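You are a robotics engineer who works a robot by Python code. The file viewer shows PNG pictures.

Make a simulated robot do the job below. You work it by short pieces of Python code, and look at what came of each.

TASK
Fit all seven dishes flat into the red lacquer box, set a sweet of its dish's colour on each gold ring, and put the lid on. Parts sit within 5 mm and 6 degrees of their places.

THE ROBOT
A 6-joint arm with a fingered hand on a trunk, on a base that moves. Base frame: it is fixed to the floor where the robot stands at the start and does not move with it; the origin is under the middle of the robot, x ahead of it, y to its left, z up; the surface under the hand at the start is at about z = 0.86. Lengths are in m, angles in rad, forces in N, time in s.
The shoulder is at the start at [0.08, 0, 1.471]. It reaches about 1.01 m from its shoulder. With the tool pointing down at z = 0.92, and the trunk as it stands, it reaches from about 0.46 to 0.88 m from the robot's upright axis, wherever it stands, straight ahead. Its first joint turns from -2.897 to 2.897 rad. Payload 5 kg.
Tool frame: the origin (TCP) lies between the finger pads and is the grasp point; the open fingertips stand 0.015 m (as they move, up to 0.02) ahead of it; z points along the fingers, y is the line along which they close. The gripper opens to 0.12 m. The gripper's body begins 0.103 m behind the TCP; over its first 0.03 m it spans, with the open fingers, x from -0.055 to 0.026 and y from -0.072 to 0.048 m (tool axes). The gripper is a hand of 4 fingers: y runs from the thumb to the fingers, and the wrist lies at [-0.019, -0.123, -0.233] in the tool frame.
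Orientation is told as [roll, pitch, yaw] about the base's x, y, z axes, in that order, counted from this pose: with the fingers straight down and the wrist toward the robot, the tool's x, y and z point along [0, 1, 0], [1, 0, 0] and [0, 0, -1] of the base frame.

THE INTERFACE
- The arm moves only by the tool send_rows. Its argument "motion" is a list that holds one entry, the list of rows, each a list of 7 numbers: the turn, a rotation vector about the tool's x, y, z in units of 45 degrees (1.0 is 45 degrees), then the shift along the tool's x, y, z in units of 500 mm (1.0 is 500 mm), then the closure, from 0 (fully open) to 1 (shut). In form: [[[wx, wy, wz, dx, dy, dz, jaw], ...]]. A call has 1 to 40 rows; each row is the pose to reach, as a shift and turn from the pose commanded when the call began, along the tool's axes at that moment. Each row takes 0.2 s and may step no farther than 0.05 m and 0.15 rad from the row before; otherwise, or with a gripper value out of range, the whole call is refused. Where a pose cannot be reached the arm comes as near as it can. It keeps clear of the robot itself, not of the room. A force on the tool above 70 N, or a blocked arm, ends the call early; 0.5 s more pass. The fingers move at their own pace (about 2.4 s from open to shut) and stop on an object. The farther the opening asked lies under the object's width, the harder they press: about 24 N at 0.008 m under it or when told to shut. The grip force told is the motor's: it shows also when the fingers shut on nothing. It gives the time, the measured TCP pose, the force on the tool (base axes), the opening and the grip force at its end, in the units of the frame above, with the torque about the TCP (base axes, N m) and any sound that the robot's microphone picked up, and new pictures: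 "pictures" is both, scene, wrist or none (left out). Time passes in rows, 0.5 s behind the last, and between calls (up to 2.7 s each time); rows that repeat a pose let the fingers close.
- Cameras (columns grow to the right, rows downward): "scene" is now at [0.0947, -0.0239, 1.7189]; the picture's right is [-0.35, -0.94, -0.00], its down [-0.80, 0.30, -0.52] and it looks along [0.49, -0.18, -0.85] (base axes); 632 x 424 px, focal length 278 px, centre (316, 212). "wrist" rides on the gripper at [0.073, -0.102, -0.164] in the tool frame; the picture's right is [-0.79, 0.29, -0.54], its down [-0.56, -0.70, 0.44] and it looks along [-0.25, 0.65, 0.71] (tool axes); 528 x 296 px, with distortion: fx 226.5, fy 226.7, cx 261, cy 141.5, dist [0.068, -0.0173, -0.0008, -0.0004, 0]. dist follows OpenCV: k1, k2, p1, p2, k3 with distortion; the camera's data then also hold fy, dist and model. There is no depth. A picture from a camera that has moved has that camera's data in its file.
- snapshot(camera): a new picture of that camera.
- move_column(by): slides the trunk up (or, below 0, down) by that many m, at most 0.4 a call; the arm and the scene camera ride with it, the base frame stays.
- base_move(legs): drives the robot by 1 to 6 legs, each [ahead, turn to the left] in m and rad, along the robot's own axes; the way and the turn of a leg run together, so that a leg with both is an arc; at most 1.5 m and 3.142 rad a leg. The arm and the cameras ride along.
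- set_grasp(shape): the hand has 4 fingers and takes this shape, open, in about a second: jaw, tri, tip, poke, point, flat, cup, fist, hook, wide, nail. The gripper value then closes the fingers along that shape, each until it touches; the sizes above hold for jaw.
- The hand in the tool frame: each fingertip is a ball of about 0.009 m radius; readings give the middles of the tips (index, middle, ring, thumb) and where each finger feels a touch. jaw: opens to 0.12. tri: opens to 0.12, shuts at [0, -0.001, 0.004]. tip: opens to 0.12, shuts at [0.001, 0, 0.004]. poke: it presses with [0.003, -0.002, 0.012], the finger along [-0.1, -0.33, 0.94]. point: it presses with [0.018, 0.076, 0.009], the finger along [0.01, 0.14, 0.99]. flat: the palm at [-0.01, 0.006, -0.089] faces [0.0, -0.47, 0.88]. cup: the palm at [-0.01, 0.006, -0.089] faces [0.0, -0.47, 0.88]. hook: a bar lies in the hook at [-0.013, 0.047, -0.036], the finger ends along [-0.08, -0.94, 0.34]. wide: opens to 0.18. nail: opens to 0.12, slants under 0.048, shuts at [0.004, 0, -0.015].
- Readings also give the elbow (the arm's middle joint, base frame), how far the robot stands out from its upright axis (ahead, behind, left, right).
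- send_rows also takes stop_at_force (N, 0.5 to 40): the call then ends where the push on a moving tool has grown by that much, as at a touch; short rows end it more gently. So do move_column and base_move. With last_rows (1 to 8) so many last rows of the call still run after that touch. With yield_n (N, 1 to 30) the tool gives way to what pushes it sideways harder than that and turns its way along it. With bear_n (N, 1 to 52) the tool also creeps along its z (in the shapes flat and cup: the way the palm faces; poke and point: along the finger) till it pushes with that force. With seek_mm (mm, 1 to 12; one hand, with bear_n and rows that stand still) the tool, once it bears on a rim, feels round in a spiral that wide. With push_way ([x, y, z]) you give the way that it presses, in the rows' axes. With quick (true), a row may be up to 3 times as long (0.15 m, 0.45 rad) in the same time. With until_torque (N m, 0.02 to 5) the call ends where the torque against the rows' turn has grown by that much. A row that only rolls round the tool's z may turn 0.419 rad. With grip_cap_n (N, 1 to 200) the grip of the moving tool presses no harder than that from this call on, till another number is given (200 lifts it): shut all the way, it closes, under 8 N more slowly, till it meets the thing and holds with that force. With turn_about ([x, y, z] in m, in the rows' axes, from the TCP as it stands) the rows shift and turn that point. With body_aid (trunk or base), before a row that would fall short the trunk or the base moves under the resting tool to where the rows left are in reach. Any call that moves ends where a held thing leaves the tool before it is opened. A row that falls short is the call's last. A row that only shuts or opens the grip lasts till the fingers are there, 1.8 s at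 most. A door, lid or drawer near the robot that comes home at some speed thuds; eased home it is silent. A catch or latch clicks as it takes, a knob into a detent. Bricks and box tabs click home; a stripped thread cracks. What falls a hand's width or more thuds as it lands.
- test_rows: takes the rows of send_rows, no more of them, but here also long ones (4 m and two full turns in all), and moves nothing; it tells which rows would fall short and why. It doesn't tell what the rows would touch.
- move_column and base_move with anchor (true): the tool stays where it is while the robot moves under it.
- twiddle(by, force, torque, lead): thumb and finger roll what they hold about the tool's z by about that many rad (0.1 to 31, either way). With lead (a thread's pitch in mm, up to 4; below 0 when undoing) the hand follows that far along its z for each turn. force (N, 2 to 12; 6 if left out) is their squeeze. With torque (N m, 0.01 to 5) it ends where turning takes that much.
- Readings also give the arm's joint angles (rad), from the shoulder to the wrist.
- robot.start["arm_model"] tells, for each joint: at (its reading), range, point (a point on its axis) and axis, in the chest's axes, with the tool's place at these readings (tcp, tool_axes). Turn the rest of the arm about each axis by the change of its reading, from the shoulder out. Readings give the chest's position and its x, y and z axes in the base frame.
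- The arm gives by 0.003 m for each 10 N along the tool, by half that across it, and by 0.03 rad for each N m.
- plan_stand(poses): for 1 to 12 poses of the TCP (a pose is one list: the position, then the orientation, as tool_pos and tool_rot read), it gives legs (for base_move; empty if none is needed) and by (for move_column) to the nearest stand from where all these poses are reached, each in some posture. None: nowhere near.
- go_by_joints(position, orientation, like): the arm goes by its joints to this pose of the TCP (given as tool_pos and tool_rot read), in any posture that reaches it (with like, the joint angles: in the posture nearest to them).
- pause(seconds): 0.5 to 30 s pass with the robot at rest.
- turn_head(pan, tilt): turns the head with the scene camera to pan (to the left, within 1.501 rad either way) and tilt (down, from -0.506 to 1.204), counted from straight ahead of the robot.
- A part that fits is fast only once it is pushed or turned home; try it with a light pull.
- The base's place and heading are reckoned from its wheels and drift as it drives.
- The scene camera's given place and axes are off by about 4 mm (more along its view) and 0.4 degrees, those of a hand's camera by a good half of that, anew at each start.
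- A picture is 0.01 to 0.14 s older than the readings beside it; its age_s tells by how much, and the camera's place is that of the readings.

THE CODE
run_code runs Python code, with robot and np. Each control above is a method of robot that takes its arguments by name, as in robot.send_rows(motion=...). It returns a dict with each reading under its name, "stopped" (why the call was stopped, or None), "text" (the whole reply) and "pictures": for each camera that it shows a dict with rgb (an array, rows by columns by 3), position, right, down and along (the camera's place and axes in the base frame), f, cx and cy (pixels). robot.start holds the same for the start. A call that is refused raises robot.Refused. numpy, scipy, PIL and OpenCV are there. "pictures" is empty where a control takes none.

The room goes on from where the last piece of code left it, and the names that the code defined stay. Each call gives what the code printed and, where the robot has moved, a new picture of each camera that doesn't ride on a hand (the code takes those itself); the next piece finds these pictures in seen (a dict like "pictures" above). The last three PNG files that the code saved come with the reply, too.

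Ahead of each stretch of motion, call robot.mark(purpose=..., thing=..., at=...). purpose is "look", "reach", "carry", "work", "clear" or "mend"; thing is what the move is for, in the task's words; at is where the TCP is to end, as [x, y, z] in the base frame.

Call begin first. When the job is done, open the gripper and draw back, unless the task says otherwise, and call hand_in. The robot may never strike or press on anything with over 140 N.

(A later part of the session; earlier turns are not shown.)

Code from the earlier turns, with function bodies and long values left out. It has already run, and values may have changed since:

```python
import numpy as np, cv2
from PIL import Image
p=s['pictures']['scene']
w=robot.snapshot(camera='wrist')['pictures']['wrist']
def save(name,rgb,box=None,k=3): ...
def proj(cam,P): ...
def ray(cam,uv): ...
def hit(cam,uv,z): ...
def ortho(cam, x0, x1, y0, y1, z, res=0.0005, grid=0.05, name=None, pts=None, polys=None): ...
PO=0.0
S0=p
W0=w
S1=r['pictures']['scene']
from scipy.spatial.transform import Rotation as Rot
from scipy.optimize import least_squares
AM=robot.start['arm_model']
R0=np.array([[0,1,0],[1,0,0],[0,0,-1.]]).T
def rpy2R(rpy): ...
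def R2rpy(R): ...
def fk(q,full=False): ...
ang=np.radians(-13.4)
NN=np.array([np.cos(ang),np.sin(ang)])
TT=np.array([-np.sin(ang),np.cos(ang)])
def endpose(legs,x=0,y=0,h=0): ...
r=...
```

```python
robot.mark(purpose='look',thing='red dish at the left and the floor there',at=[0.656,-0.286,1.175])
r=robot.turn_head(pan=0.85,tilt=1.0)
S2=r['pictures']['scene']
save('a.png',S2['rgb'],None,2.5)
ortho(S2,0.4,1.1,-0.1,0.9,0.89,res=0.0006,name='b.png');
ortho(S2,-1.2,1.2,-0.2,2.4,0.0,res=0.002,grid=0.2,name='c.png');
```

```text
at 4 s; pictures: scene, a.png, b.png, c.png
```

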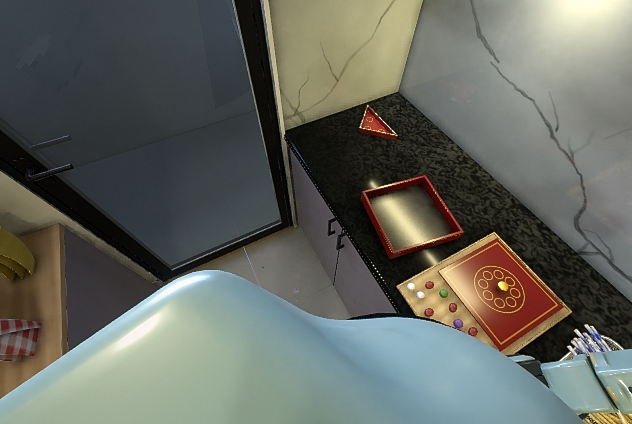

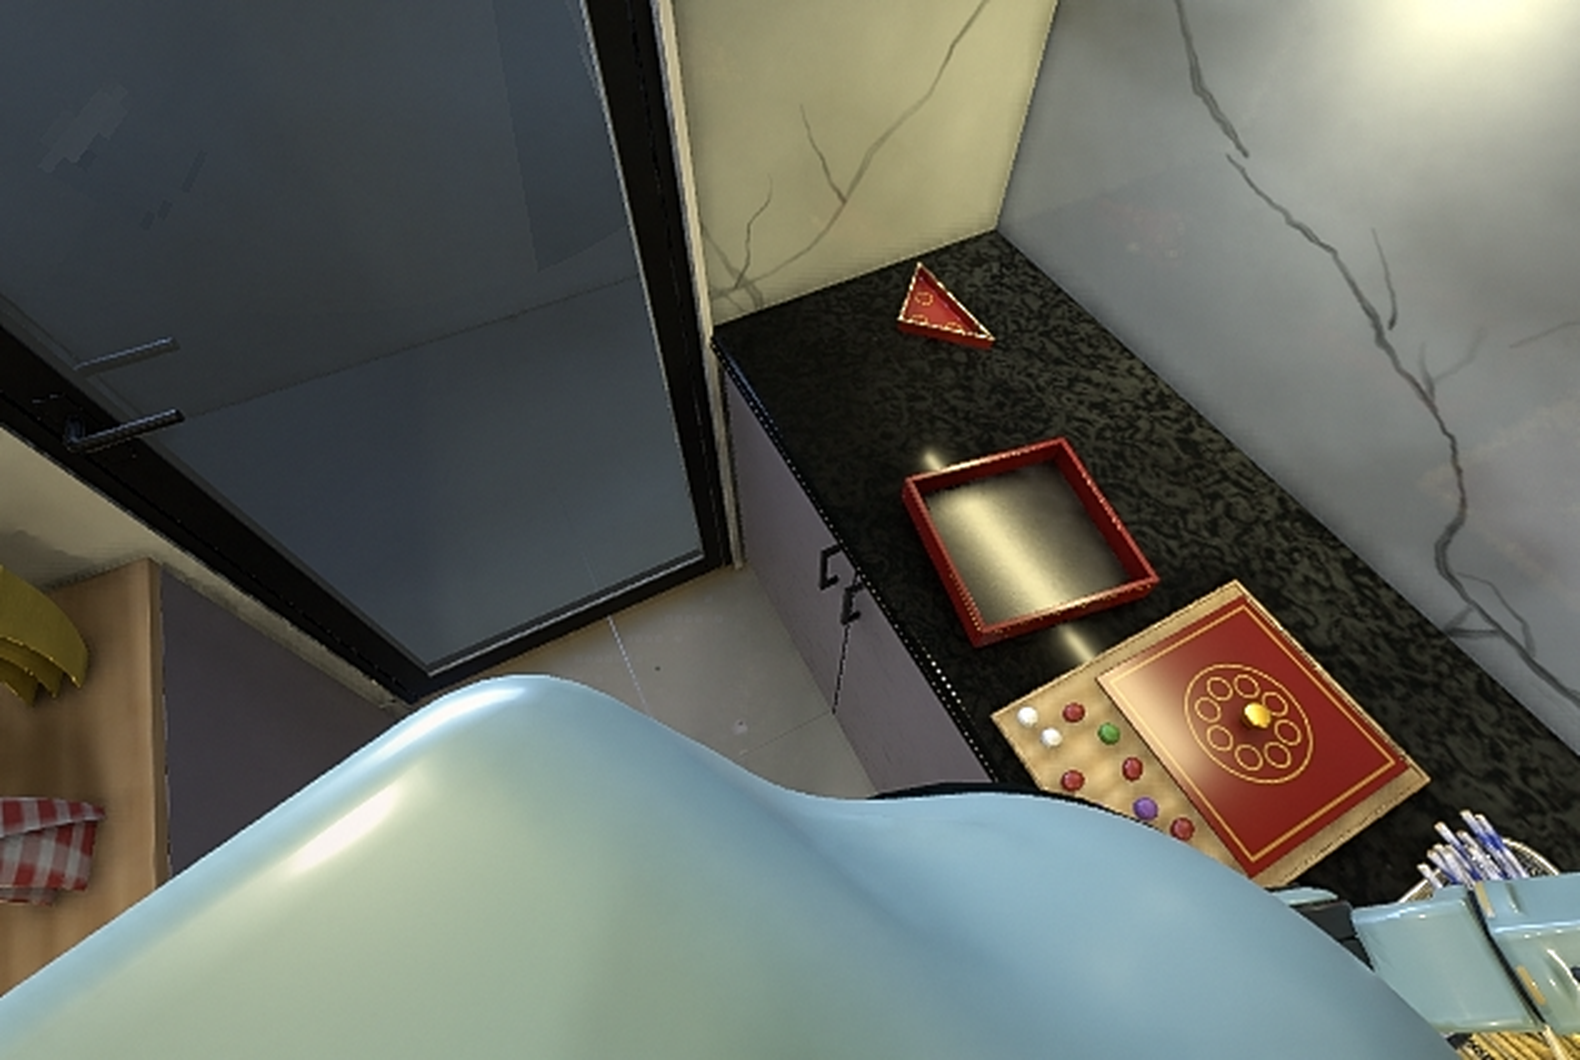

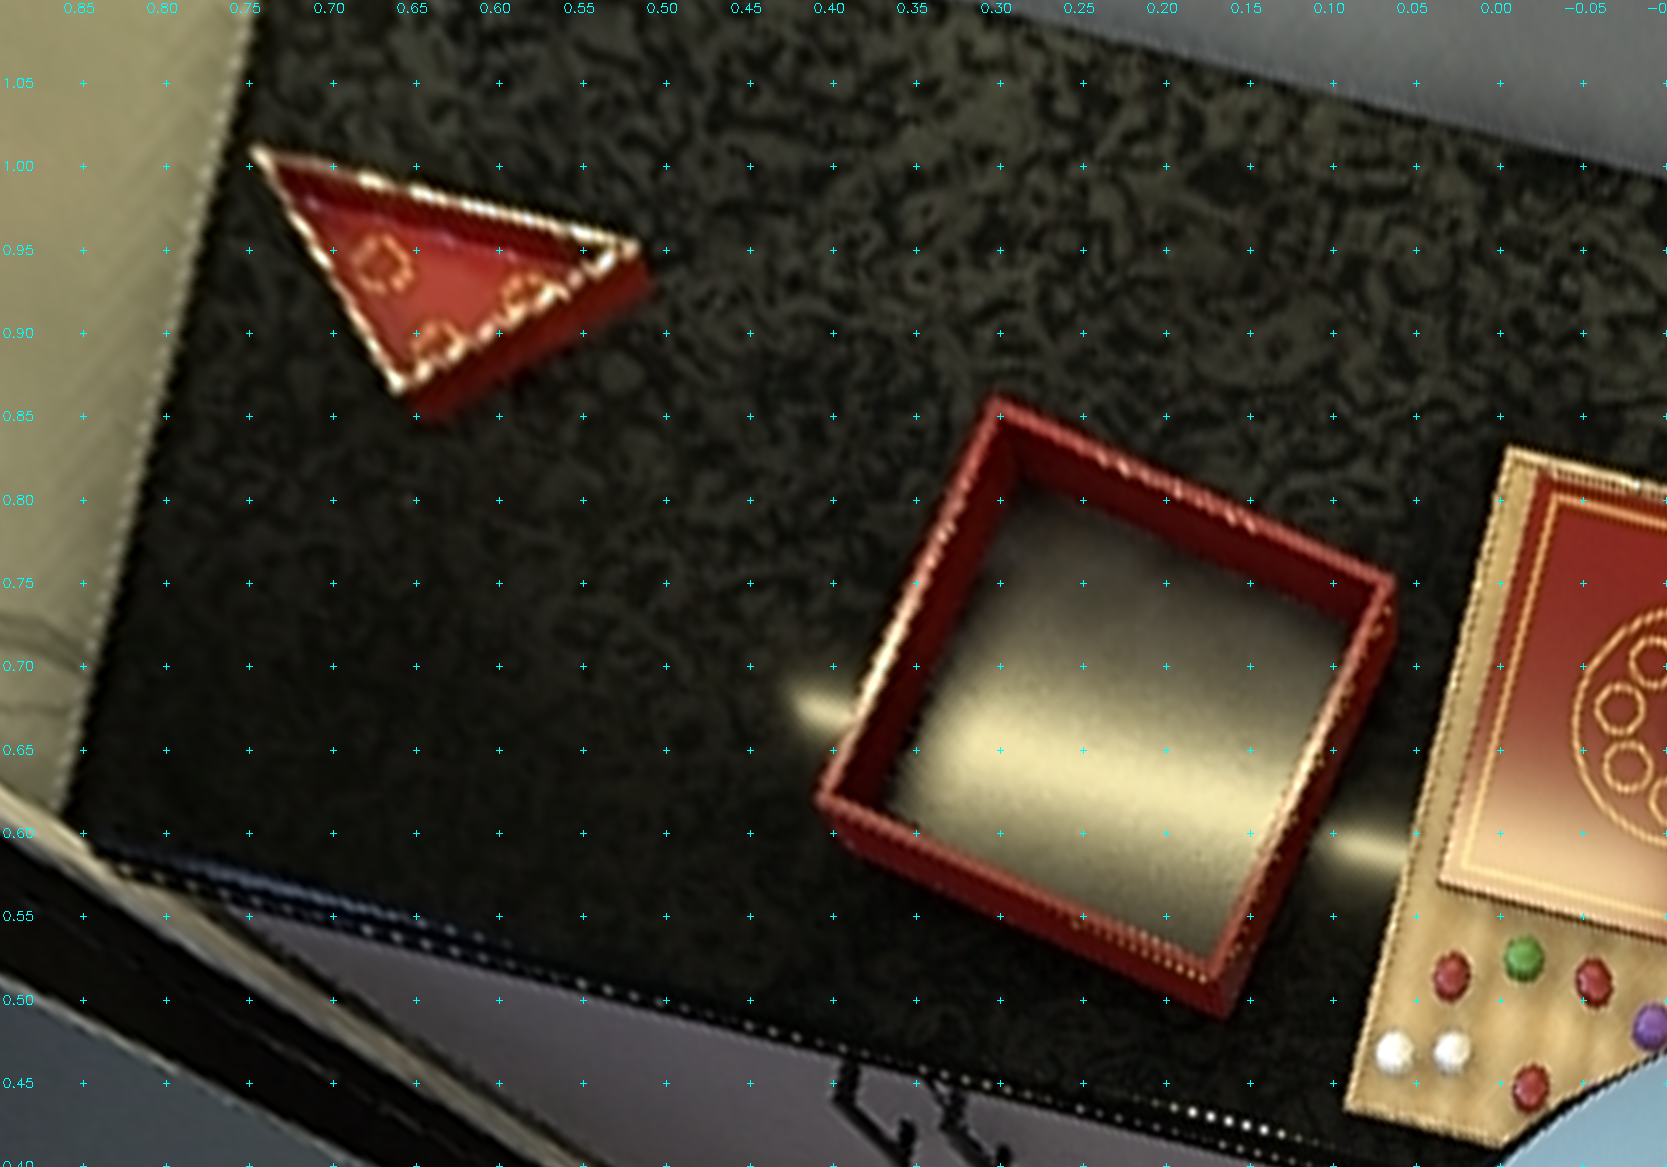

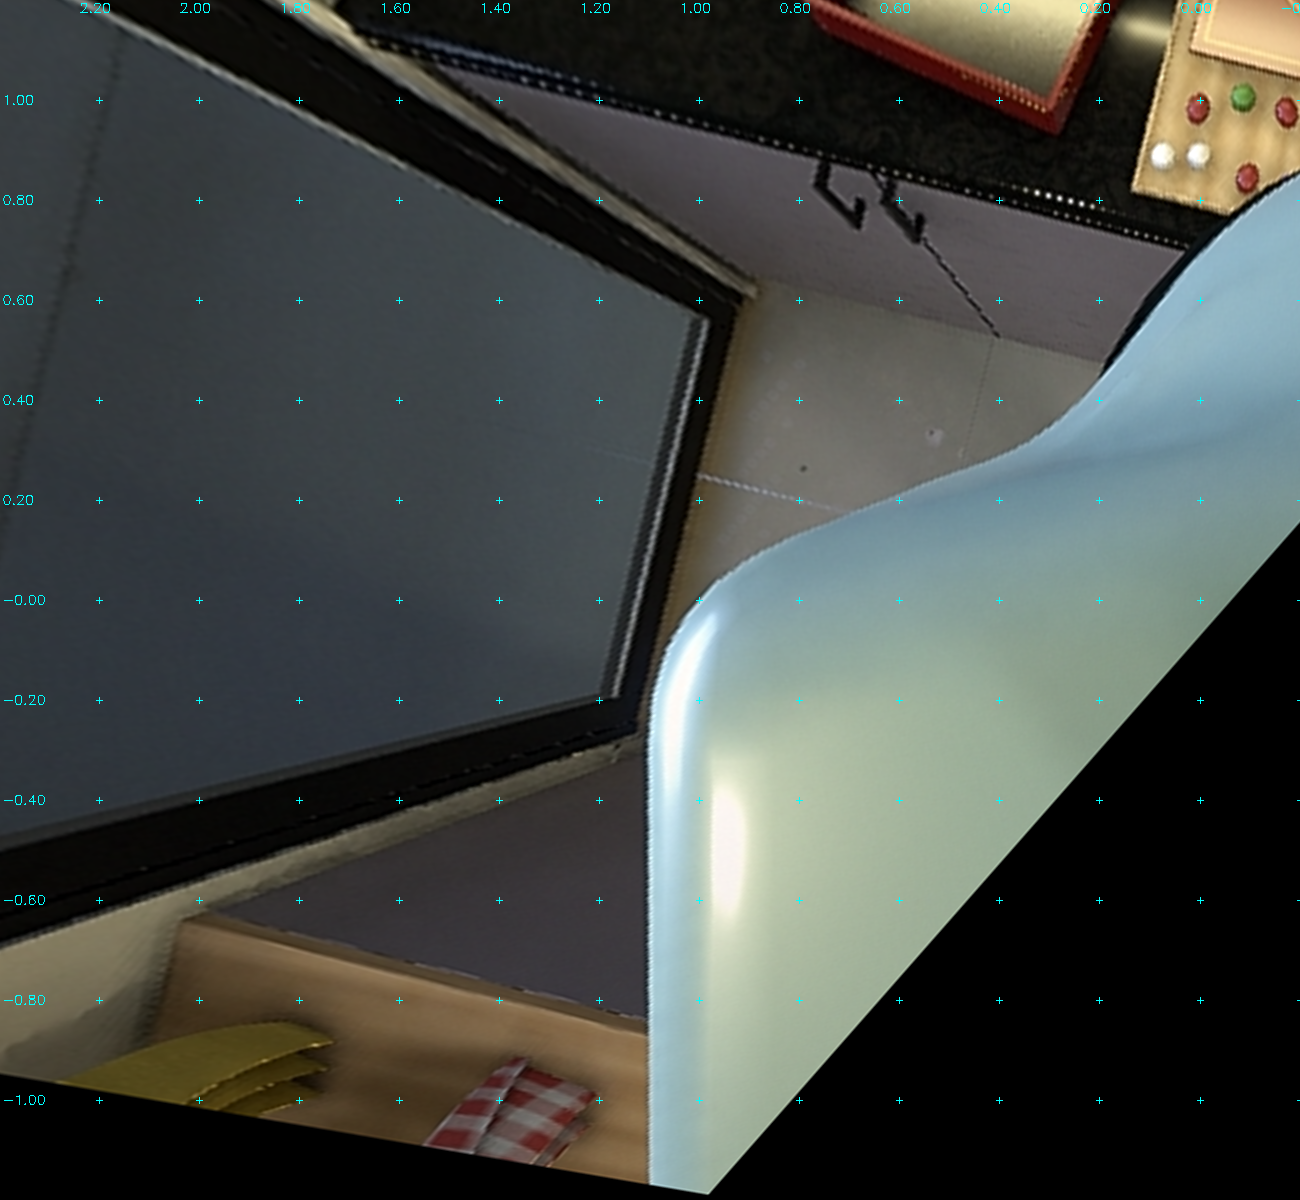

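```python
RNG=np.array(AM['range']); IDX=[0,1,3,4,5,6]
def ik(P,R,q0=None,margin=0.03):
    # P,R in chest frame
    if q0 is None:
        q0=np.array(AM['at']); q0[0]=-np.arctan2(P[1],P[0]-0.08); q0[4]=0; q0[6]=0; q0[1]=0.8;q0[3]=1.0;q0[5]=-1.3
    lo=RNG[IDX,0]+margin; hi=RNG[IDX,1]-margin
    def f(x):
        q=np.zeros(7); q[IDX]=x; p,A=fk(q)
        return np.r_[p-P,0.2*Rot.from_matrix(A@R.T).as_rotvec()]
    s=least_squares(f,np.clip(np.array(q0)[IDX],lo+1e-4,hi-1e-4),bounds=(lo,hi),xtol=1e-6,ftol=1e-8,max_nfev=60)
    q=np.zeros(7); q[IDX]=s.x
    return q,np.linalg.norm(s.fun)
for cz in (1.47,1.37,1.27,1.17):
    print('chest z',cz)
    for d in (0.45,0.55,0.65,0.75,0.8,0.85):
        ok=[];el=None
        for sgn in (1,-1):
            q=None;last=None
            for yaw in range(0,181,15):
                q,e=ik(np.array([0.08+d,0,0.885-cz]),rpy2R([0,0,np.radians(sgn*yaw)]),q)
                if e>1e-3: break
                last=sgn*yaw
                if yaw==0: el=fk(q,True)[2][3]+[-0.08,0,cz]; q0=q
            ok.append(last)
        print('  d',d,ok,None if el is None else (np.round(el,2),np.round(q0,2)))
```

```text
chest z 1.47
  d 0.45 [90, -90] (array([-0.01,  0.  ,  1.06]), array([ 0.06, -0.12,  0.  ,  1.97,  0.04, -1.21, -0.06]))
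  d 0.55 [135, -120] (array([ 0.09, -0.  ,  1.07]), array([ 0.05,  0.12,  0.  ,  1.7 ,  0.03, -1.18, -0.05]))
  d 0.65 [75, -90] (array([ 0.19, -0.01,  1.11]), array([ 0.04,  0.38,  0.  ,  1.34,  0.03, -1.07, -0.04]))
  d 0.75 [30, -45] (array([ 0.29, -0.01,  1.18]), array([ 0.03,  0.7 ,  0.  ,  0.79,  0.03, -0.85, -0.04]))
  d 0.8 [None, None] None
  d 0.85 [None, None] None
chest z 1.37
  d 0.45 [75, -60] (array([ 0.02, -0.  ,  0.96]), array([ 0.06, -0.04,  0.  ,  2.2 ,  0.04, -1.51, -0.05]))
  d 0.55 [90, -75] (array([ 0.12, -0.01,  0.98]), array([ 0.05,  0.19,  0.  ,  1.91,  0.03, -1.46, -0.04]))
  d 0.65 [90, -120] (array([ 0.2 , -0.01,  1.01]), array([ 0.04,  0.42,  0.  ,  1.57,  0.02, -1.35, -0.03]))
  d 0.75 [45, -75] (array([ 0.29, -0.01,  1.08]), array([ 0.03,  0.69,  0.  ,  1.11,  0.02, -1.15, -0.03]))
  d 0.8 [30, -45] (array([ 0.34, -0.01,  1.14]), array([ 0.03,  0.87,  0.  ,  0.76,  0.02, -0.98, -0.03]))
  d 0.85 [None, None] None
chest z 1.27
  d 0.45 [30, -30] (array([ 0.09, -0.01,  0.87]), array([ 0.06,  0.13,  0.  ,  2.36,  0.04, -1.84, -0.04]))
  d 0.55 [60, -45] (array([ 0.17, -0.01,  0.9 ]), array([ 0.05,  0.33,  0.  ,  2.06,  0.03, -1.74, -0.03]))
  d 0.65 [120, -75] (array([ 0.24, -0.01,  0.94]), array([ 0.04,  0.52,  0.  ,  1.72,  0.02, -1.6 , -0.03]))
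  d 0.75 [60, -75] (array([ 0.31, -0.01,  1.  ]), array([ 0.03,  0.75,  0.  ,  1.28,  0.02, -1.39, -0.03]))
  d 0.8 [45, -60] (array([ 0.34, -0.01,  1.05]), array([ 0.03,  0.9 ,  0.  ,  0.99,  0.02, -1.25, -0.03]))
  d 0.85 [0, -30] (array([ 0.39, -0.01,  1.13]), array([ 0.03,  1.14,  0.  ,  0.5 ,  0.02, -0.99, -0.03]))
chest z 1.17
  d 0.45 [None, None] None
  d 0.55 [None, None] None
  d 0.65 [60, -45] (array([ 0.28, -0.01,  0.88]), array([ 0.04,  0.68,  0.  ,  1.79,  0.02, -1.82, -0.02]))
  d 0.75 [75, -90] (array([ 0.34, -0.01,  0.94]), array([ 0.03,  0.87,  0.  ,  1.37,  0.02, -1.59, -0.02]))
  d 0.8 [45, -60] (array([ 0.36, -0.01,  0.98]), array([ 0.03,  1.  ,  0.  ,  1.09,  0.02, -1.45, -0.03]))
  d 0.85 [15, -30] (array([ 0.39, -0.01,  1.05]), array([ 0.03,  1.18,  0.  ,  0.69,  0.02, -1.23, -0.03]))
at 4 s; pictures: none, as the robot has not moved
```

```python
from scipy.spatial.transform import Slerp
ST={'r':robot.start,'jaw':0.0}
def upd(r):
    if 'tool_pos' in r: ST['r']=r
    return r
upd(r)
def cur():
    r=ST['r']; return np.array(r['tool_pos'],float),rpy2R(r['tool_rot'])
def Rz(deg): return rpy2R([0,0,np.radians(deg)])
def mkrows(poses,P0=None,R0_=None):
    if P0 is None: P0,R0_=cur()
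    rows=[]
    for P,R,j in poses:
        w=Rot.from_matrix(R0_.T@R).as_rotvec()/(np.pi/4); d=R0_.T@(np.array(P)-P0)/0.5
        rows.append([*map(float,w),*map(float,d),float(np.clip(j,0,1))])
    return rows
def path(wps,v=0.04,wv=0.12,blend=2,hold=0):
    # wps: list of (P,R,jaw[,v]); smooth rows through them
    P,R=cur(); j=ST['jaw']; Ps=[P];Rs=[R];js=[j];T=[0.]
    for wp in wps:
        p,Rn,jn=wp[:3]; vv=wp[3] if len(wp)>3 else v
        p=np.array(p,float); Rn=Rs[-1] if Rn is None else Rn; jn=js[-1] if jn is None else jn
        dt=max(np.linalg.norm(p-Ps[-1])/vv,Rot.from_matrix(Rs[-1].T@Rn).magnitude()/wv,abs(jn-js[-1])/0.09,0.2)
        Ps.append(p);Rs.append(Rn);js.append(jn);T.append(T[-1]+dt)
    Ps=np.array(Ps);T=np.array(T); sl=Slerp(T,Rot.from_matrix(Rs))
    n=int(np.ceil(T[-1]+blend-1e-6)); n=max(n,1); out=[]
    sc=T[-1]/max(n-blend,1e-6) if n>blend else None
    for k in range(1,n+1):
        ts=np.clip((k-np.linspace(0,blend,9))*sc,0,T[-1]) if sc else np.array([T[-1]*k/n])
        p=np.array([np.interp(ts,T,Ps[:,i]).mean() for i in range(3)])
        out.append((p,sl(float(np.clip(ts.mean(),0,T[-1]))).as_matrix(),float(np.interp(ts,T,js).mean())))
    out[-1]=(Ps[-1],Rs[-1],js[-1])
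    return out+[out[-1]]*hold
def brief(r):
    print('t',r['t'],'stop:',r['stopped'],'pos',np.round(r['tool_pos'],4),'rot',np.round(np.degrees(r['tool_rot']),1),'F',r['wrist_force'],'T',r['ft_torque'],'w',r['grip_width'],'gf',r['grip_force'])
    for l in r['text'].split('\n'):
        if not l.startswith(('t:','tool_','wrist_force','ft_t','grip_w','grip_f','shape','fingertips','joint ang','elbow','trunk tr','robot x','stands','chest','head pan')): print('   |',l)
def go(wps,v=0.04,wv=0.12,blend=2,hold=0,pictures='wrist',**kw):
    ps=path(wps,v,wv,blend,hold)
    while ps:
        part,ps=ps[:40],ps[40:]
        a=dict(kw)
        if not ps and pictures: a['pictures']=pictures
        r=upd(robot.send_rows(motion=[mkrows(part)],**a)); ST['jaw']=part[-1][2]
        if r['stopped']: break
    brief(r); return r
def test(wps):
    P,R=cur()
    t=robot.test_rows(motion=[mkrows([(p,Rn,0.5) for p,Rn in wps])]); print(t['text']); return t
for b in (-90,-110,-125):
    a=np.radians(b)
    test([([0.08+0.65*np.cos(a/2),0.65*np.sin(a/2),1.1],Rz(b/2)),([0.08+0.65*np.cos(a),0.65*np.sin(a),1.1],Rz(b)),([0.08+0.6*np.cos(a),0.6*np.sin(a),0.89],Rz(b))])
```

```text
every row is in reach
fingertips at the last pose, as now bent (base frame): [[0.087, -0.667, 0.887], [0.065, -0.668, 0.886], [0.043, -0.668, 0.891], [0.079, -0.53, 0.889]]
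every row is in reach
fingertips at the last pose, as now bent (base frame): [[-0.142, -0.629, 0.888], [-0.163, -0.623, 0.887], [-0.184, -0.615, 0.892], [-0.103, -0.498, 0.889]]
would fall short: row 2, 3 (row 2: the arm would meet the robot's body; short by 0.078 m and 0.122 rad; no clear posture reaches the last pose from here; it does with the base -0.1 m ahead and 0.0 to the left; it does with the tool turned by [-0.052, 0.262, 0.0] rad about the base axes; with body_aid the robot looks for a place from which the rows are in reach)
fingertips at the last pose, as now bent (base frame): [[-0.298, -0.551, 0.888], [-0.316, -0.539, 0.887], [-0.334, -0.526, 0.892], [-0.226, -0.434, 0.889]]
at 4 s; pictures: scene
```

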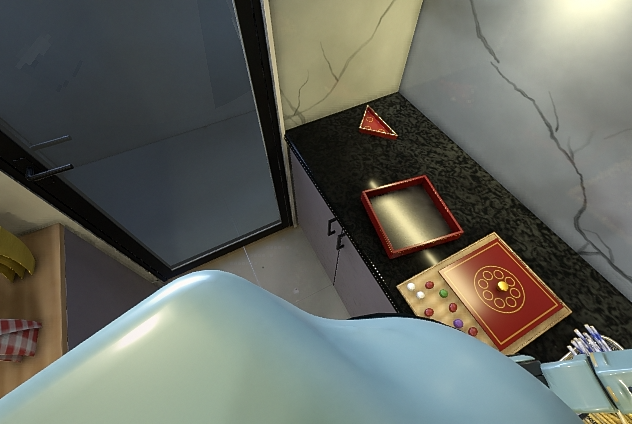

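```python
Pt,Rt=np.array(robot.start['tool_pos']),rpy2R(robot.start['tool_rot'])
CT={'p':Rt.T@(W0['position']-Pt),'r':Rt.T@W0['right'],'d':Rt.T@W0['down'],'a':Rt.T@W0['along']}
print(CT)
def wcam(P,R):
    c={k:W0[k] for k in ('f','fy','cx','cy','dist')}
    c.update(position=np.array(P)+R@CT['p'],right=R@CT['r'],down=R@CT['d'],along=R@CT['a']); return c
bc=np.array([[0.849,0.298,0.904],[0.741,0.063,0.904],[0.503,0.168,0.904],[0.611,0.404,0.904]])
for P in ([0.62,0.06,1.10],[0.58,0.08,1.08],[0.56,0.10,1.10],[0.54,0.12,1.08]):
    for yw in (0,15,25):
        print(P,yw,np.round(proj(wcam(P,Rz(yw)),bc)).tolist())
```

```text
{'p': array([ 0.07316437, -0.10373565, -0.16433074]), 'r': array([-0.78925829,  0.28834146, -0.54210146]), 'd': array([-0.55924122, -0.70204185,  0.44093916]), 'a': array([-0.25351543,  0.65118477,  0.71529838])}
[0.62, 0.06, 1.1] 0 [[138.0, 52.0], [221.0, 163.0], [35.0, 290.0], [-107.0, 84.0]]
[0.62, 0.06, 1.1] 15 [[185.0, 62.0], [234.0, 174.0], [37.0, 246.0], [-9.0, 51.0]]
[0.62, 0.06, 1.1] 25 [[211.0, 72.0], [241.0, 182.0], [46.0, 219.0], [47.0, 43.0]]
[0.58, 0.08, 1.08] 0 [[162.0, 42.0], [242.0, 149.0], [88.0, 254.0], [-50.0, 64.0]]
[0.58, 0.08, 1.08] 15 [[207.0, 58.0], [257.0, 164.0], [91.0, 225.0], [38.0, 45.0]]
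[0.58, 0.08, 1.08] 25 [[232.0, 70.0], [266.0, 176.0], [98.0, 207.0], [86.0, 42.0]]
[0.56, 0.1, 1.1] 0 [[174.0, 52.0], [248.0, 151.0], [117.0, 246.0], [-6.0, 78.0]]
[0.56, 0.1, 1.1] 15 [[216.0, 68.0], [263.0, 169.0], [119.0, 226.0], [67.0, 62.0]]
[0.56, 0.1, 1.1] 25 [[239.0, 81.0], [272.0, 182.0], [123.0, 214.0], [108.0, 59.0]]
[0.54, 0.12, 1.08] 0 [[191.0, 47.0], [264.0, 146.0], [146.0, 234.0], [25.0, 70.0]]
[0.54, 0.12, 1.08] 15 [[231.0, 66.0], [280.0, 166.0], [147.0, 221.0], [91.0, 59.0]]
[0.54, 0.12, 1.08] 25 [[253.0, 80.0], [288.0, 182.0], [150.0, 213.0], [128.0, 59.0]]
at 4 s; pictures: none, as the robot has not moved
```

```python
robot.mark(purpose='reach',thing='red dish at the left',at=[0.58,0.08,1.09])
r=upd(robot.set_grasp(shape='tri')); print(r['fingertips'])
r=go([([0.58,0.08,1.09],Rz(18),0.65)],hold=2)
print(r['text'])
W1=r['pictures']['wrist']; save('a.png',W1['rgb'],None,3)
ortho(W1,0.45,0.9,0.0,0.45,0.904,res=0.0004,name='b.png');
```

```text
[[0.0114, 0.0689, 0.004], [-0.0114, 0.069, 0.0045], [-0.0317, -0.0096, -0.0632], [-0.0005, -0.07, 0.0018]]
t 8.3 stop: None pos [0.579  0.0812 1.0888] rot [ 0.   0.1 17.7] F [0.1, -0.1, 0.3] T [0.0, -0.03, 0.02] w 0.0399 gf 0.0
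   | mean force: [0.08, 0.33, 0.13]
   | joints allow a turn about the tool's z of: [1.047, -0.873]
t: 8.3
tool_pos: [0.579, 0.0812, 1.0888]
tool_rot: [0.0, 0.001, 0.309]
wrist_force: [0.1, -0.1, 0.3]
mean force: [0.08, 0.33, 0.13]
ft_torque: [0.0, -0.03, 0.02]
grip_width: 0.0399
grip_force: 0.0
shape: tri
fingertips: [[0.0109, 0.0278, 0.0047], [-0.0102, 0.0289, 0.0038], [-0.033, -0.0085, -0.067], [0.0004, -0.0286, 0.0028]]
joint angles: [-0.065, 0.258, 0.0, 2.189, 0.152, -1.813, -0.161]
elbow: [0.2191, 0.0096, 1.0845]
joints allow a turn about the tool's z of: [1.047, -0.873]
trunk travel left (down, up): [-0.75, 0.09]
robot x, y, heading: [0.003, 0.0016, 0.004]
stands out: [0.656, 0.296, 0.338, 0.338]
chest position: [0.0009, -0.0007, 1.4711]
chest axes: [[1.0, 0.0, 0.0], [0.0, 1.0, 0.0], [0.0, 0.0, 1.0]]
head pan, tilt: [0.85, 1.0]
at 8 s; pictures: scene, a.png, b.png
```

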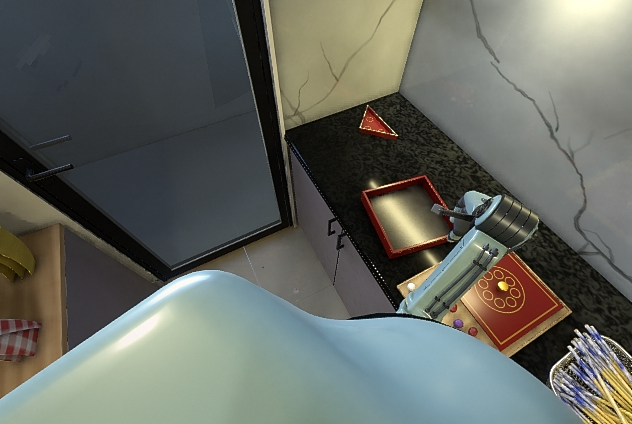

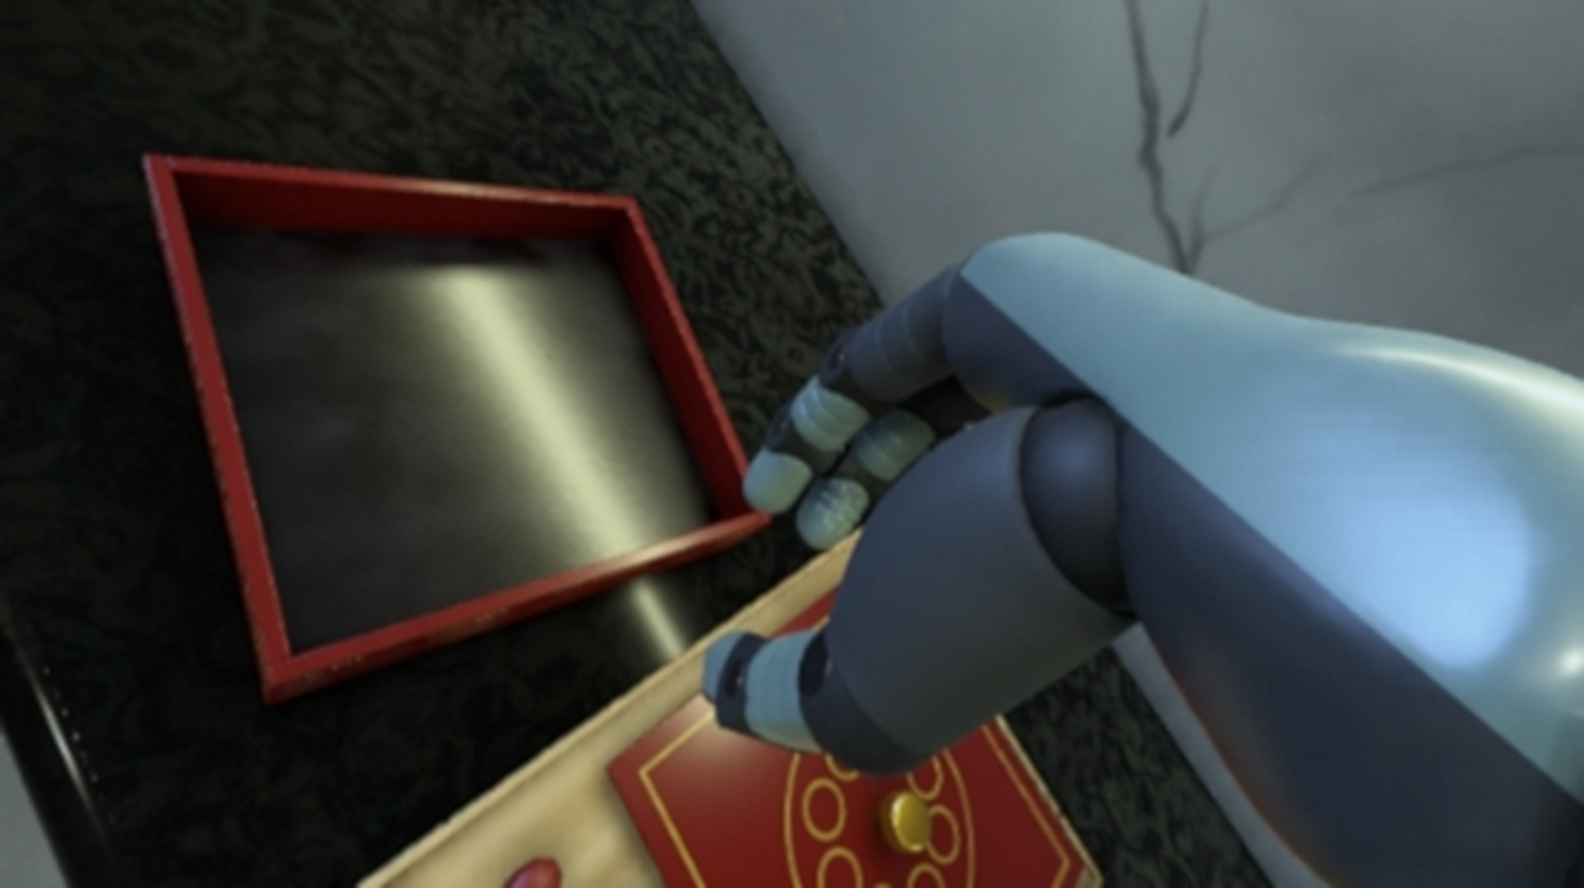

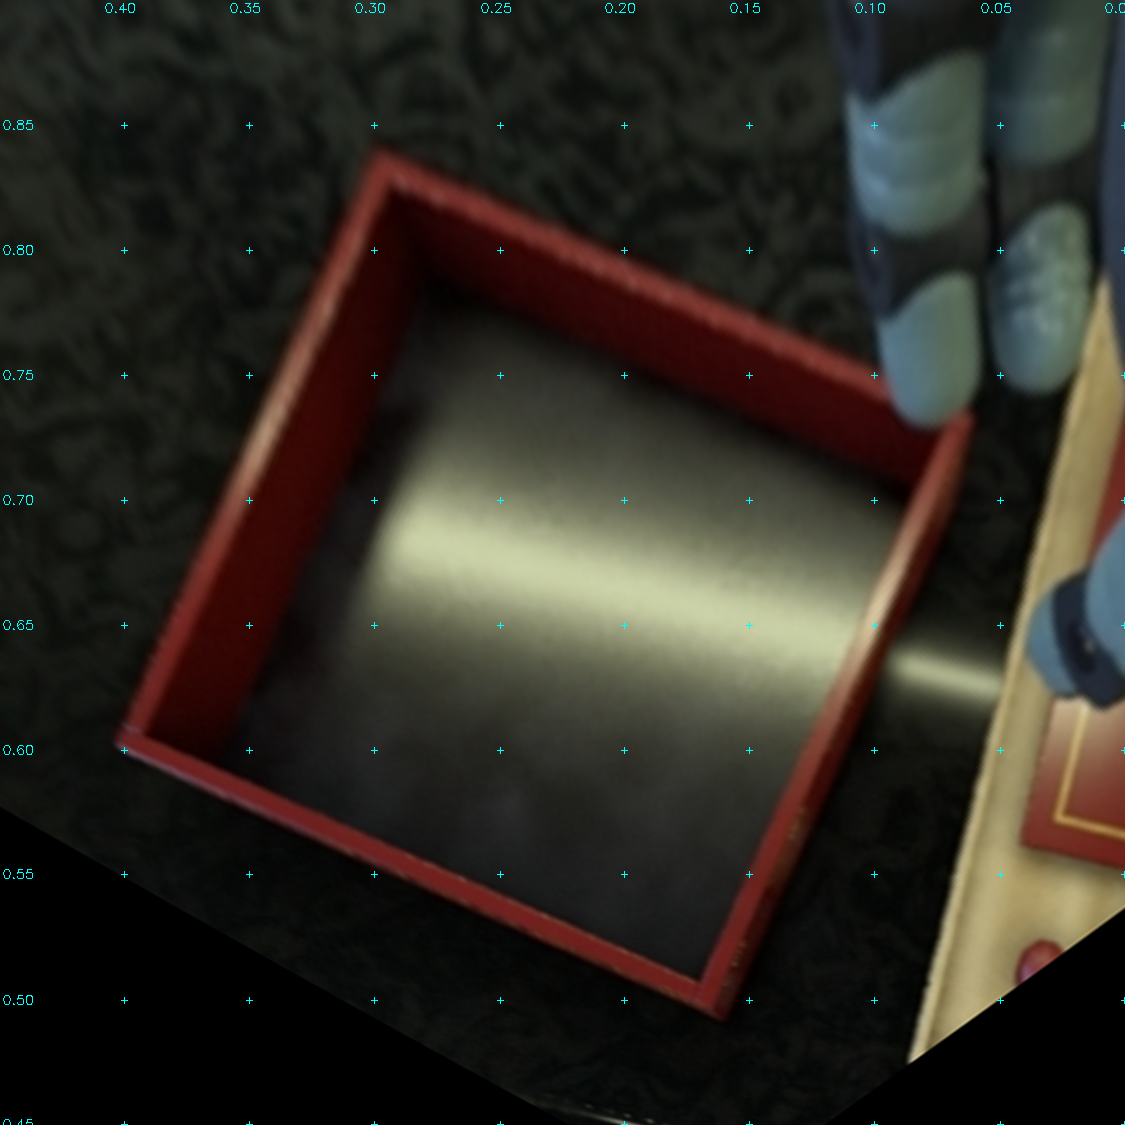

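```python
P1,R1=cur()
print({'p':R1.T@(W1['position']-P1),'r':R1.T@W1['right'],'d':R1.T@W1['down'],'a':R1.T@W1['along']})
def nt(P): P=np.asarray(P); return np.array([P[...,:2]@NN,P[...,:2]@TT]).T
for z in (0.89,0.92,0.95,0.98,1.0):
    a=[nt(hit(W0,uv,z)) for uv in ((248,233),(290,269),(314,291))]
    b=[nt(hit(S0,uv,z)) for uv in ((330+290/6,100+325/6),(330+460/6,100+300/6),(330+590/6,100+365/6),(330+655/6,100+500/6))]
    print(z,np.round(a,3).tolist(),np.round(b,3).tolist())
for z in (0.86,0.87):
    print('tray corner',np.round(nt(hit(W0,(986/3,724/3),z)),3),np.round(nt(hit(S0,(330+410/6,100+195/6),z)),3),np.round(nt(hit(S0,(330+605/6,100+680/6),z)),3))
print('orange apex',nt(hit(S0,(330+665/6,100+374/6),0.897)))
```

```text
{'p': array([ 0.07296668, -0.10378297, -0.1649963 ]), 'r': array([-0.78956577,  0.28906325, -0.54128933]), 'd': array([-0.56012527, -0.6996522 ,  0.44349987]), 'a': array([-0.25053174,  0.65333587,  0.71444702])}
0.89 [[0.804, -0.244], [0.811, -0.369], [0.814, -0.444]] [[0.838, -0.341], [0.846, -0.46], [0.78, -0.528], [0.668, -0.532]]
0.92 [[0.789, -0.233], [0.796, -0.349], [0.799, -0.419]] [[0.811, -0.329], [0.819, -0.444], [0.755, -0.509], [0.647, -0.513]]
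0.95 [[0.775, -0.222], [0.781, -0.33], [0.784, -0.395]] [[0.784, -0.317], [0.792, -0.427], [0.73, -0.49], [0.627, -0.494]]
0.98 [[0.76, -0.211], [0.766, -0.311], [0.769, -0.371]] [[0.757, -0.304], [0.765, -0.411], [0.706, -0.471], [0.606, -0.475]]
1.0 [[0.751, -0.204], [0.756, -0.298], [0.758, -0.355]] [[0.739, -0.296], [0.747, -0.399], [0.689, -0.458], [0.592, -0.462]]
tray corner [ 0.965 -0.469] [ 0.978 -0.471] [ 0.561 -0.474]
tray corner [ 0.957 -0.461] [ 0.968 -0.465] [ 0.556 -0.469]
orange apex [ 0.76062033 -0.56966652]
at 8 s; pictures: none, as the robot has not moved
```

```python
robot.mark(purpose='reach',thing='red dish at the left',at=[0.686,0.529,0.98])
r=upd(robot.base_move(legs=[[0.0,1.333]],anchor=True)); print(r['text'])
if not r['stopped']:
    r=upd(robot.turn_head(pan=-1.48,tilt=1.0)); S3=r['pictures']['scene']
    W2=robot.snapshot(camera='wrist')['pictures']['wrist']
    ortho(S3,0.3,1.1,-0.9,0.9,0.89,res=0.001,grid=0.1,name='a.png');
    ortho(W2,0.45,0.9,0.0,0.45,0.904,res=0.0004,name='b.png');
```

```text
t: 19.5
tool_pos: [0.5795, 0.0761, 1.0905]
tool_rot: [0.001, 0.002, 0.306]
wrist_force: [0.2, 0.7, -0.2]
ft_torque: [-0.01, 0.01, -0.03]
grip_width: 0.0424
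grip_force: 0.1
shape: tri
fingertips: [[0.0107, 0.0288, 0.0053], [-0.011, 0.0304, 0.0044], [-0.0326, -0.0078, -0.065], [0.0003, -0.0308, 0.0029]]
joint angles: [1.452, 0.38, 0.0, 1.986, 0.26, -1.763, -0.302]
elbow: [0.2043, 0.0548, 1.1042]
trunk travel left (down, up): [-0.75, 0.09]
robot x, y, heading: [-0.0013, -0.0004, 1.325]
stands out: [0.296, 0.296, 0.338, 0.619]
chest position: [0.001, -0.0007, 1.4711]
chest axes: [[0.2444, 0.9697, -0.0001], [-0.9697, 0.2444, 0.0001], [0.0001, 0.0, 1.0]]
head pan, tilt: [0.85, 1.0]
at 22 s; pictures: scene, a.png, b.png
```

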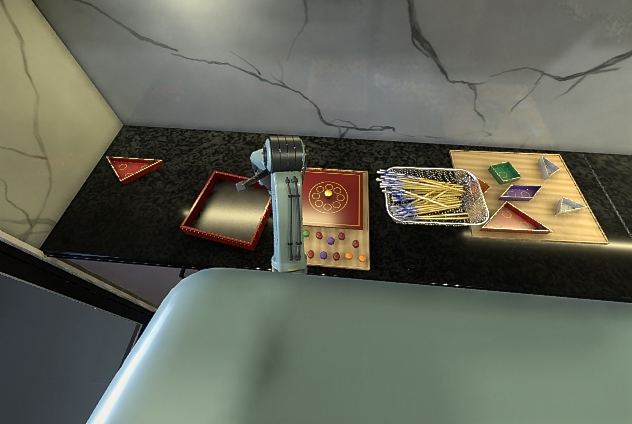

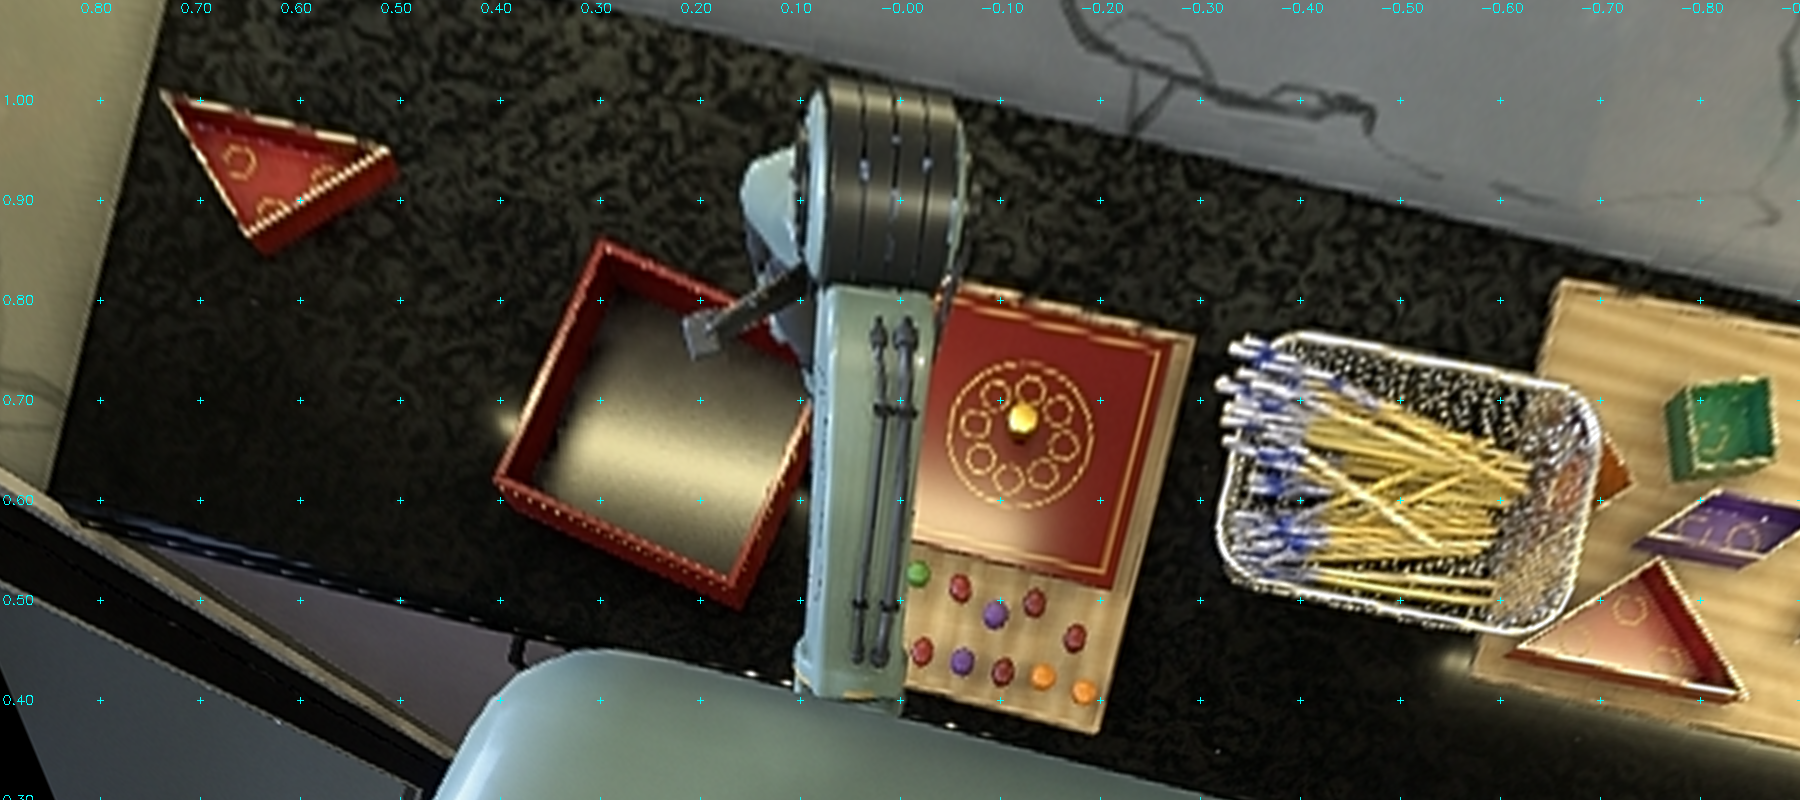

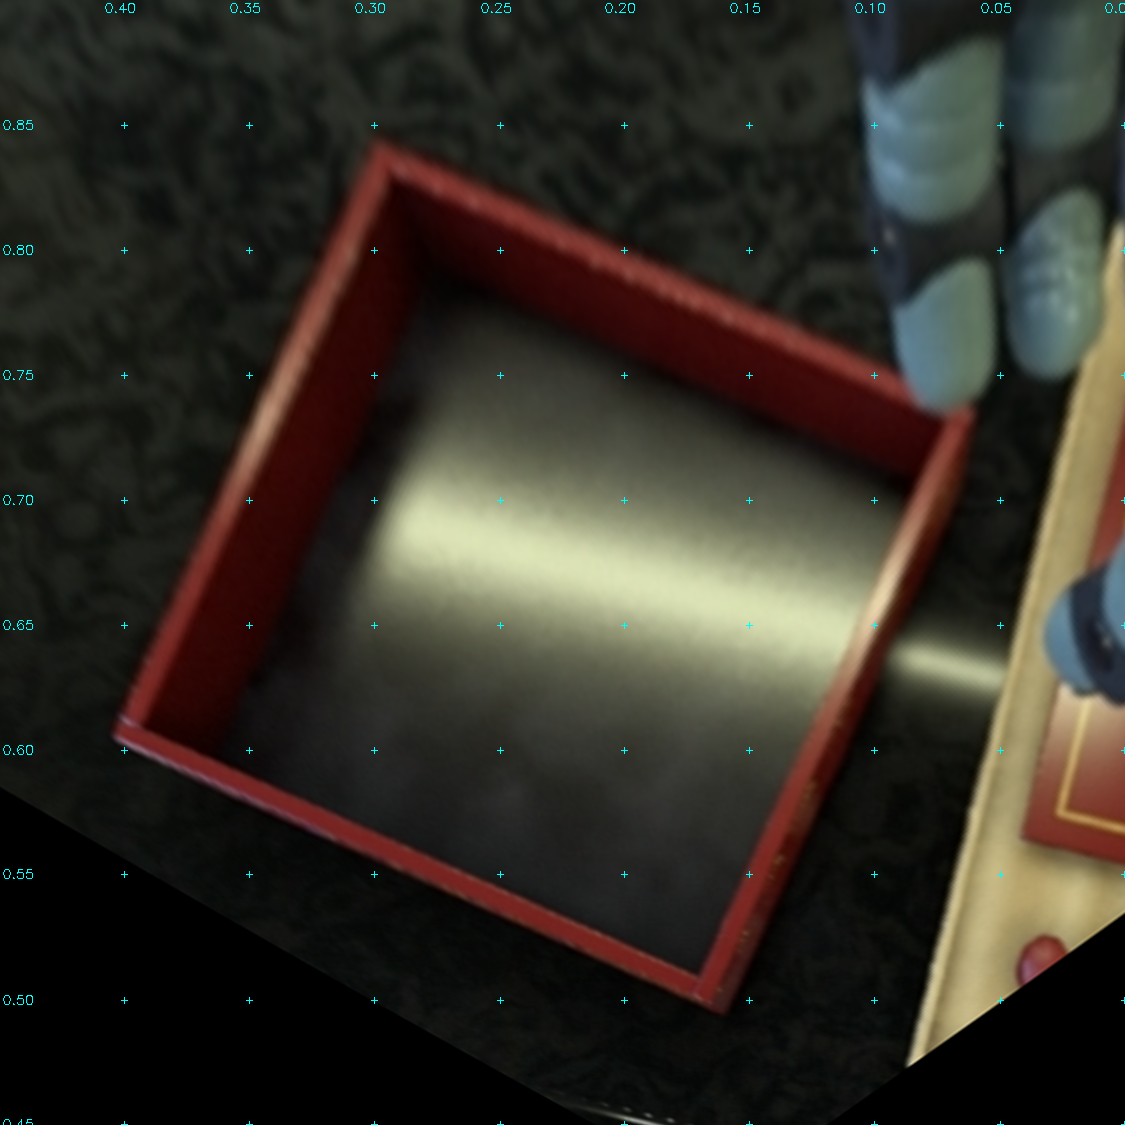

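```python
r=upd(robot.base_move(legs=[[0.46,0.012]])); brief(r); print(r['robot x, y, heading'])
S4=r['pictures']['scene']
W3=robot.snapshot(camera='wrist')['pictures']['wrist']
if not r['stopped']:
    r=upd(robot.move_column(by=-0.11)); brief(r)
    S5=robot.snapshot(camera='scene')['pictures']['scene']
    W4=robot.snapshot(camera='wrist')['pictures']['wrist']
    save('a.png',W4['rgb'],None,3)
    ortho(S5,0.4,1.1,-0.1,0.9,0.89,res=0.0006,name='b.png');
    ortho(W4,0.8,1.05,0.47,0.8,0.89,res=0.0003,name='c.png');
```

```text
t 25.2 stop: None pos [0.691  0.5395 1.0891] rot [ 0.1  0.2 18.6] F [-0.7, -0.4, -0.4] T [0.01, -0.01, 0.01] w 0.0424 gf 0.0
[0.1117, 0.4548, 1.342]
t 27.1 stop: None pos [0.6921 0.54   0.9793] rot [ 0.1  0.3 18.6] F [-0.2, 0.0, 0.7] T [0.03, 0.01, -0.02] w 0.0424 gf 0.1
at 27 s; pictures: scene, a.png, b.png, c.png
```

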